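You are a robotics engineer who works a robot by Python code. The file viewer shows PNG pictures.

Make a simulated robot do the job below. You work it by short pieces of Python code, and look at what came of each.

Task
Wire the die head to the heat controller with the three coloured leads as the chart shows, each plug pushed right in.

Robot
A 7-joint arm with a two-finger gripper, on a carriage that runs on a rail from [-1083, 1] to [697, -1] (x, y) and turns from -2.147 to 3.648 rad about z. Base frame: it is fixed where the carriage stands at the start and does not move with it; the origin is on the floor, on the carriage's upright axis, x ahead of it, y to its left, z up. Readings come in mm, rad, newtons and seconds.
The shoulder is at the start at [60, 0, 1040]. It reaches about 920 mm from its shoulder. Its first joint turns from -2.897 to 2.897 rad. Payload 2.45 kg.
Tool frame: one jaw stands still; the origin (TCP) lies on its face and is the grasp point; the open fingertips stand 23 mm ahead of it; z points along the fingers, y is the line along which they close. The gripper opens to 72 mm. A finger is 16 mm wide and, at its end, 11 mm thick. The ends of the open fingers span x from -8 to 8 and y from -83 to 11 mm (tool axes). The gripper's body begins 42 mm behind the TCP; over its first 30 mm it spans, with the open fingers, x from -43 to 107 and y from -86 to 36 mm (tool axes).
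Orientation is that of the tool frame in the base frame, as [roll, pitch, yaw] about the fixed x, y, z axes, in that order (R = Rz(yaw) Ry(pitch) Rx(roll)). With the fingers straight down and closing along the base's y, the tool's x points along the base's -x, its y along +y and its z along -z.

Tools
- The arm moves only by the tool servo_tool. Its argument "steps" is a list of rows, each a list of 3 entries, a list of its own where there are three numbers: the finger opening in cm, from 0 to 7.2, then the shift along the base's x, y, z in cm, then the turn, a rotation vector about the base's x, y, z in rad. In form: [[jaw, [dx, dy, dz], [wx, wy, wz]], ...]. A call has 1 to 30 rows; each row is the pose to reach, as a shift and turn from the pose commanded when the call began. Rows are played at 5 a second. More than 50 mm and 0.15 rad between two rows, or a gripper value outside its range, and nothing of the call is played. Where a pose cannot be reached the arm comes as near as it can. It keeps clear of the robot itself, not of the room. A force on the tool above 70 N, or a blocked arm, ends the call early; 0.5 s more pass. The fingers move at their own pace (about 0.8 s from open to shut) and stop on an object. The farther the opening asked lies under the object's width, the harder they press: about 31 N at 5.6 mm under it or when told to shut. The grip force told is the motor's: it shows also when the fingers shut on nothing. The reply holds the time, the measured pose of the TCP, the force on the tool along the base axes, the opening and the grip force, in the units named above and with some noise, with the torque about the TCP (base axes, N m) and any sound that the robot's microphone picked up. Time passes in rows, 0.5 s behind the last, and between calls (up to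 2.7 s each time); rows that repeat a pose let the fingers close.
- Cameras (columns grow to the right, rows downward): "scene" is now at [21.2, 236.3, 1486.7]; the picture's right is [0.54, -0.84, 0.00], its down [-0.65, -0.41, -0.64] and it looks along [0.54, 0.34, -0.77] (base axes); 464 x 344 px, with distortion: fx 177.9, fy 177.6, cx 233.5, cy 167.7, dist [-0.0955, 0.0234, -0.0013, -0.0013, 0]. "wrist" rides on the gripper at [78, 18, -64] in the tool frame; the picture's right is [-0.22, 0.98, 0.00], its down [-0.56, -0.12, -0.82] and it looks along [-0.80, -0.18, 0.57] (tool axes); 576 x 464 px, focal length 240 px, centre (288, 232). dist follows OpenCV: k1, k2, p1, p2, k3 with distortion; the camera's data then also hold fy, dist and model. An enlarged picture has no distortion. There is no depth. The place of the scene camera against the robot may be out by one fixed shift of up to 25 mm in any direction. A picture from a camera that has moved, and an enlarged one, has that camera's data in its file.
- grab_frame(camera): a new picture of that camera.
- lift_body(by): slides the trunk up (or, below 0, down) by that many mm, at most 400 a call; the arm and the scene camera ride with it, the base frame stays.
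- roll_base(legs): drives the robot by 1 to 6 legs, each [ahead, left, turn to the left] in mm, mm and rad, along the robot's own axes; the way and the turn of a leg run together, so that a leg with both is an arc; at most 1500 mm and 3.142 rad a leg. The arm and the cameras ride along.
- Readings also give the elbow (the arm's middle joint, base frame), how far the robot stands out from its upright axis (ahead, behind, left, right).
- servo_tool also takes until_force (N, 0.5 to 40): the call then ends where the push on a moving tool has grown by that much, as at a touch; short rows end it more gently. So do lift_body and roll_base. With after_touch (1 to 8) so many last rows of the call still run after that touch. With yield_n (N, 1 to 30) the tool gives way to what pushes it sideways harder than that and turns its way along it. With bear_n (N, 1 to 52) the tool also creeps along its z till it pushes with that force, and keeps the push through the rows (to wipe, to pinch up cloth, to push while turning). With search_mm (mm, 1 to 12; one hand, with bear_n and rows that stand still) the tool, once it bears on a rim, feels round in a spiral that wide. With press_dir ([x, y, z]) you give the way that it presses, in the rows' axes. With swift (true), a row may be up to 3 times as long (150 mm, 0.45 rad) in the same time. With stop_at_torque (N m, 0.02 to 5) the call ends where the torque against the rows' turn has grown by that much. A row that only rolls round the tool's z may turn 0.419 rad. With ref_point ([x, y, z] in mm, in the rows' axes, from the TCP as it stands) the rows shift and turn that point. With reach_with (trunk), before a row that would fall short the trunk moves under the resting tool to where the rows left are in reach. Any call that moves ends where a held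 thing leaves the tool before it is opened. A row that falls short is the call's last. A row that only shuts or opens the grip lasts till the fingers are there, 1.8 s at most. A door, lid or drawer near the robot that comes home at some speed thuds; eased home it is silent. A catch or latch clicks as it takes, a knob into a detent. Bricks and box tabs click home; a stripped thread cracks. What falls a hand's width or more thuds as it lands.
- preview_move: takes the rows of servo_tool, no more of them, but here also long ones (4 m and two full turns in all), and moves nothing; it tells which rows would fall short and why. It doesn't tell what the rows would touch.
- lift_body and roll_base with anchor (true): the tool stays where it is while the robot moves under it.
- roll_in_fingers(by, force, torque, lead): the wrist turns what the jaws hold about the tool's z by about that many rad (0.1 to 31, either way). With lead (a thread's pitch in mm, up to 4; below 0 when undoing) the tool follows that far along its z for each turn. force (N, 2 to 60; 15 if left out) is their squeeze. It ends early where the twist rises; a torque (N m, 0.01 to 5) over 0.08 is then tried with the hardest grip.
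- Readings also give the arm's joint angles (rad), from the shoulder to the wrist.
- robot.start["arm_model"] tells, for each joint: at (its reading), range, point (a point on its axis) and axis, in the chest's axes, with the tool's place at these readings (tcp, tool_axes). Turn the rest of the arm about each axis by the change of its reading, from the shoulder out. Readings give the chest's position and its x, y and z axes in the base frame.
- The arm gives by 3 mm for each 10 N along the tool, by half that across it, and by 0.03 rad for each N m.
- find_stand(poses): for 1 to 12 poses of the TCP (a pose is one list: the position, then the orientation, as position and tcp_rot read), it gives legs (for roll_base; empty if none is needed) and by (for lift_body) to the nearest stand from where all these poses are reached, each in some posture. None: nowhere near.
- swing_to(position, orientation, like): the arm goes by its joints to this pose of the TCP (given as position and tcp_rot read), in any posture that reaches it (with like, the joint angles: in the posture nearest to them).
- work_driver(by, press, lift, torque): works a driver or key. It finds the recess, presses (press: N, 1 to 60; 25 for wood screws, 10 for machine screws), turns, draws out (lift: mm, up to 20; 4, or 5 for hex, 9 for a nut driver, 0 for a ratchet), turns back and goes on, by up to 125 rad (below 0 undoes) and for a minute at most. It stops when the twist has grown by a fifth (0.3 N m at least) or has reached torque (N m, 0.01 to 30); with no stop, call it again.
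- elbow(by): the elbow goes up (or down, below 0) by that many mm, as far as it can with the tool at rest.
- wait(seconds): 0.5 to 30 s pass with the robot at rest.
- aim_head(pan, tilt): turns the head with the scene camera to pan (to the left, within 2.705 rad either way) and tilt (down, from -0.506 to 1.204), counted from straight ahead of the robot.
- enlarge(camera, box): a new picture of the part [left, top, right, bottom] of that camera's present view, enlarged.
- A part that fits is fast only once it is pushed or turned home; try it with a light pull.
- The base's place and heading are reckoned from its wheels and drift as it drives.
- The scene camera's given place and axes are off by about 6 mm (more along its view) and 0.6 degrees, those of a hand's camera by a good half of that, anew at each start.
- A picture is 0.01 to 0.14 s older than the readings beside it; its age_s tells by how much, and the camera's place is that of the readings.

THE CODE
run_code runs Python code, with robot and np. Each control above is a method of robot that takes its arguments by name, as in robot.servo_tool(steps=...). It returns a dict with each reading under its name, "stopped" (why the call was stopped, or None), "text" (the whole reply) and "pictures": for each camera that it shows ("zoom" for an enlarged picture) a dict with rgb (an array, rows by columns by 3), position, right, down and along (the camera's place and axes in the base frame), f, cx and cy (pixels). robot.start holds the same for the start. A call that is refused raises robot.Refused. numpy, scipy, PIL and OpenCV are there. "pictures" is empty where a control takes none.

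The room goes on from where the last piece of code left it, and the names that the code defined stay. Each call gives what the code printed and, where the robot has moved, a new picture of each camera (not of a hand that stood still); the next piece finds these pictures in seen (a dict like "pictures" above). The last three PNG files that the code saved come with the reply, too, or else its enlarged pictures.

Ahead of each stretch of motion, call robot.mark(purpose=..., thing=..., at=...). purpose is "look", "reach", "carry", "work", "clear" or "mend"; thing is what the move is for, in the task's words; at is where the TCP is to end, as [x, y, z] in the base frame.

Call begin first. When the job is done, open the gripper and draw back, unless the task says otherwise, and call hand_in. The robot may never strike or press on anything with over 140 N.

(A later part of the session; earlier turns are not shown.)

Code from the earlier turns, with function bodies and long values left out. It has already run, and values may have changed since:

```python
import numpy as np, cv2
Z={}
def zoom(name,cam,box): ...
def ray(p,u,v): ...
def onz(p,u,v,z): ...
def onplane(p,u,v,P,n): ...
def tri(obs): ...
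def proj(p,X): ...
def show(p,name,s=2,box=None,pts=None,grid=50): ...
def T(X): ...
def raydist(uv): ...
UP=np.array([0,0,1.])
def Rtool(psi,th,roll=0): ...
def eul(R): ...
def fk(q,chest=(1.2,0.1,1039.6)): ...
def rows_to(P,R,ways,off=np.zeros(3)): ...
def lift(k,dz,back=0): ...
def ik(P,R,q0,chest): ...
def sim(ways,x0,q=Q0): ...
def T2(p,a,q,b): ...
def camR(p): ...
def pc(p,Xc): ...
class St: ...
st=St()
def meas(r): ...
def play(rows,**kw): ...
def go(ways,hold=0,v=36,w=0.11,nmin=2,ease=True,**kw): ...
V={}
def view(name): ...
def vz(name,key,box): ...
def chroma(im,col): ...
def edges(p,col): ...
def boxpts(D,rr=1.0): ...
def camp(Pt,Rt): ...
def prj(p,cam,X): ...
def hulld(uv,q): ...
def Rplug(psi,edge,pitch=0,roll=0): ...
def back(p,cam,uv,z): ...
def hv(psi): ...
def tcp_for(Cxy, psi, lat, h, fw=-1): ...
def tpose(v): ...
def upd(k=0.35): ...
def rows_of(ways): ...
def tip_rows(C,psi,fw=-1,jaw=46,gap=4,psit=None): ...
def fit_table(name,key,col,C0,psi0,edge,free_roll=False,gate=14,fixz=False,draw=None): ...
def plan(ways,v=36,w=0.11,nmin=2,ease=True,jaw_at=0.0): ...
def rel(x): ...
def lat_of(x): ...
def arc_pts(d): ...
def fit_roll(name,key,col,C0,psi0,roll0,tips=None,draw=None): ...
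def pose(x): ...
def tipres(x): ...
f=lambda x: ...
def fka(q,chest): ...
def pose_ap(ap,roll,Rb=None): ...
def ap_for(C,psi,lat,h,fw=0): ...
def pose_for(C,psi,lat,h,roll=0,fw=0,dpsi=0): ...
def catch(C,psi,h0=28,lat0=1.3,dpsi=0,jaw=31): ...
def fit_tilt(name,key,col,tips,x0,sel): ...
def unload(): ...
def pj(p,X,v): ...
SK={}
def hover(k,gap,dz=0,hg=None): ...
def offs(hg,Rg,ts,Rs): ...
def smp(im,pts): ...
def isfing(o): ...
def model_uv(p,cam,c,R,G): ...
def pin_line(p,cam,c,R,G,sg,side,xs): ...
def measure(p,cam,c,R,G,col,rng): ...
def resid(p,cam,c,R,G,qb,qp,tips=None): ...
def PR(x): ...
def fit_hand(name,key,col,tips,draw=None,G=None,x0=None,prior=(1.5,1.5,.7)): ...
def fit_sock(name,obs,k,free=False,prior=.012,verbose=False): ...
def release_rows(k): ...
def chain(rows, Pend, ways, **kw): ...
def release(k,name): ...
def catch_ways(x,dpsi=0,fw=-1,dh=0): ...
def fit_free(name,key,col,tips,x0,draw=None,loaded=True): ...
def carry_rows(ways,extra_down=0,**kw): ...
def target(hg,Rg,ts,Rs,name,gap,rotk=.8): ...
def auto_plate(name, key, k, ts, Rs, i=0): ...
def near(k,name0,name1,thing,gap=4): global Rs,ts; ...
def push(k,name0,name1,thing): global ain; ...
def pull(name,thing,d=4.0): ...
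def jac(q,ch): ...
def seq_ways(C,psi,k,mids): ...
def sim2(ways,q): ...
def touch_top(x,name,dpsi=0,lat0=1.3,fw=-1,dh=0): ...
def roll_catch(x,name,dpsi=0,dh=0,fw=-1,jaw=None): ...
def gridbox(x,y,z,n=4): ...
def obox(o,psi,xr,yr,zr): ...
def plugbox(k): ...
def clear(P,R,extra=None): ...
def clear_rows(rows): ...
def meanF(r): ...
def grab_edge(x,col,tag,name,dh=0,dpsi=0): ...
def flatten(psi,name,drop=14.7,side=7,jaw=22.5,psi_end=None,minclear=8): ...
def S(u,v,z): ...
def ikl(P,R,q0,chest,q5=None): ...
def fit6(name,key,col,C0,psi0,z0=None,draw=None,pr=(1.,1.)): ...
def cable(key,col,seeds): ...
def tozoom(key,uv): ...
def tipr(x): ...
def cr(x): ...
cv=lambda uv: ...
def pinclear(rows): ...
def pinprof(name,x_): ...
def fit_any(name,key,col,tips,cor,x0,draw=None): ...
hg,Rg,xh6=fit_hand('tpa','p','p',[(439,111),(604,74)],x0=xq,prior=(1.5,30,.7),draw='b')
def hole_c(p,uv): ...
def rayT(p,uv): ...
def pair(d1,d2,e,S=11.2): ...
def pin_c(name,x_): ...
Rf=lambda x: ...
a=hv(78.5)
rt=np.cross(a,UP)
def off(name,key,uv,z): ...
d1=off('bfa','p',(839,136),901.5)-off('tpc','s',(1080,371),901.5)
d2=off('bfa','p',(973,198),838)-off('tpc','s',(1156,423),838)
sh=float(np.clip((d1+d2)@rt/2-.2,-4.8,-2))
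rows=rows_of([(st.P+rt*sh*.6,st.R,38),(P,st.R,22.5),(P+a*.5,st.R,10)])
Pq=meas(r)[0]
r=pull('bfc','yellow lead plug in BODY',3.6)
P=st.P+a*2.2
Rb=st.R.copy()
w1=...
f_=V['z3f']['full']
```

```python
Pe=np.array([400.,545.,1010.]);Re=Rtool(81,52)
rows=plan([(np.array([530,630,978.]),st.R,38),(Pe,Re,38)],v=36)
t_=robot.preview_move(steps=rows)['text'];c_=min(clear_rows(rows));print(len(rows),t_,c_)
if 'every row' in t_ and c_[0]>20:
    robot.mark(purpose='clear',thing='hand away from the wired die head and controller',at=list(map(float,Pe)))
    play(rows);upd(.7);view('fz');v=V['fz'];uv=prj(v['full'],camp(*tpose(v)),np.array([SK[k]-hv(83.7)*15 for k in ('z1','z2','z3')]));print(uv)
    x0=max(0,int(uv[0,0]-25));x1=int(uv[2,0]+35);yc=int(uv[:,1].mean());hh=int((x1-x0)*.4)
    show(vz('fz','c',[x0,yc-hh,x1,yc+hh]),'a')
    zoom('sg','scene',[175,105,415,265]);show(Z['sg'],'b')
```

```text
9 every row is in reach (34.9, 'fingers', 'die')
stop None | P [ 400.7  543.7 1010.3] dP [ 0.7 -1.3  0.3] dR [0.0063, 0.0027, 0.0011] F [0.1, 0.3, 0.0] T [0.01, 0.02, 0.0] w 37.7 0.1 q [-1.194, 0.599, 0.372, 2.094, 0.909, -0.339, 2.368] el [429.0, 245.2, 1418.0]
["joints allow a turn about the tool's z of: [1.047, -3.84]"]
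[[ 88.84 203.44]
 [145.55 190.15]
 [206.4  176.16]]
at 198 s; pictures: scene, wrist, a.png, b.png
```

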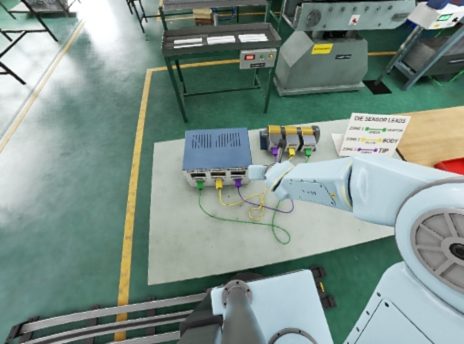

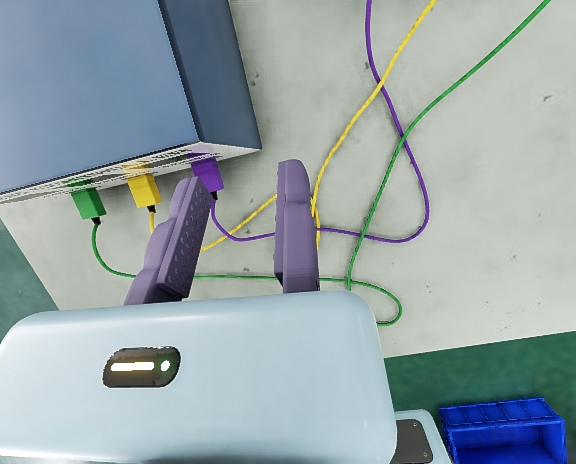

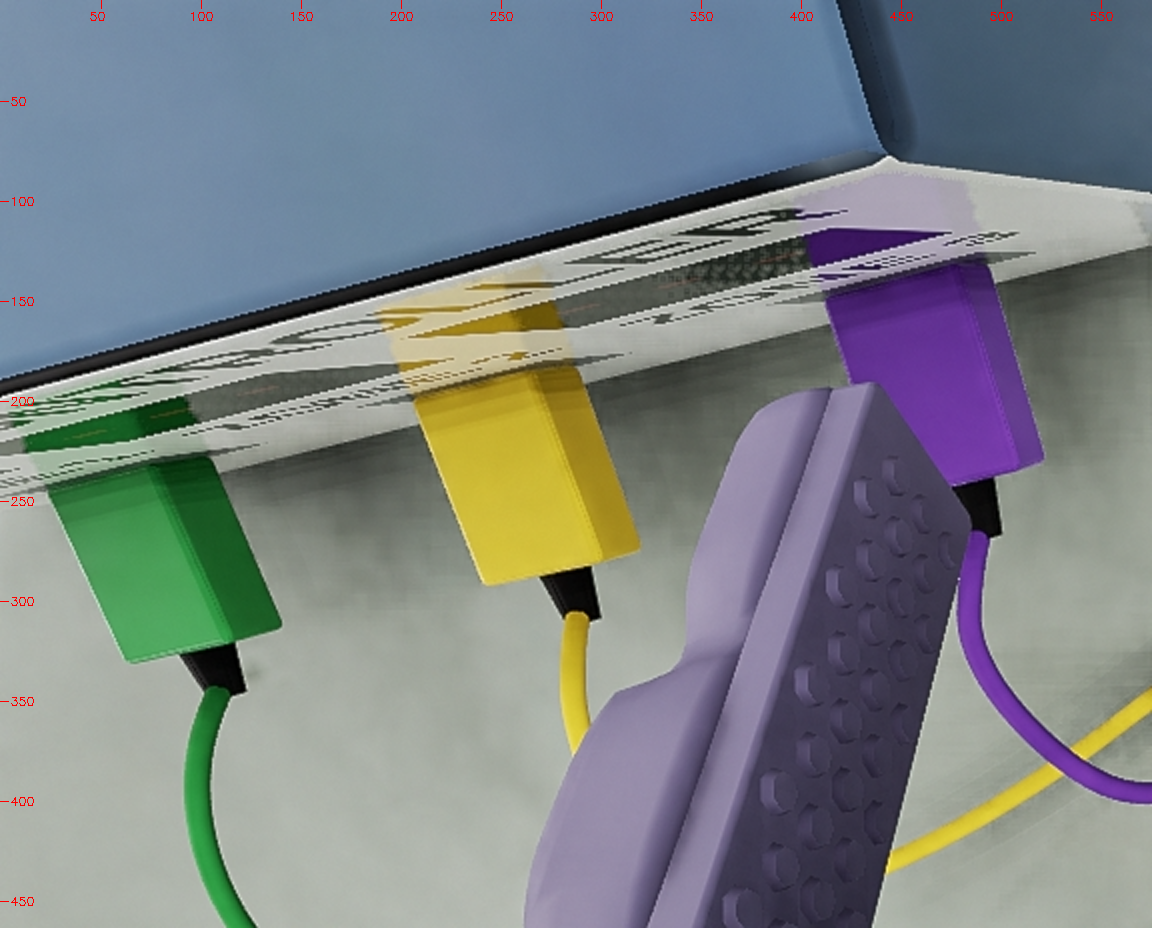

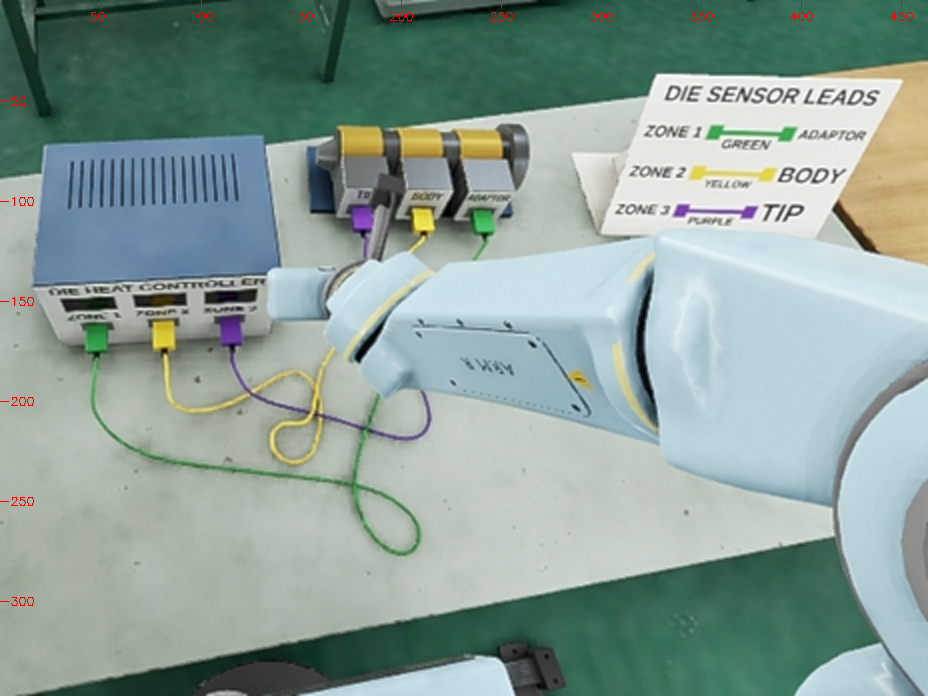

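Request:
hand_in()

```text
Handed in.
```

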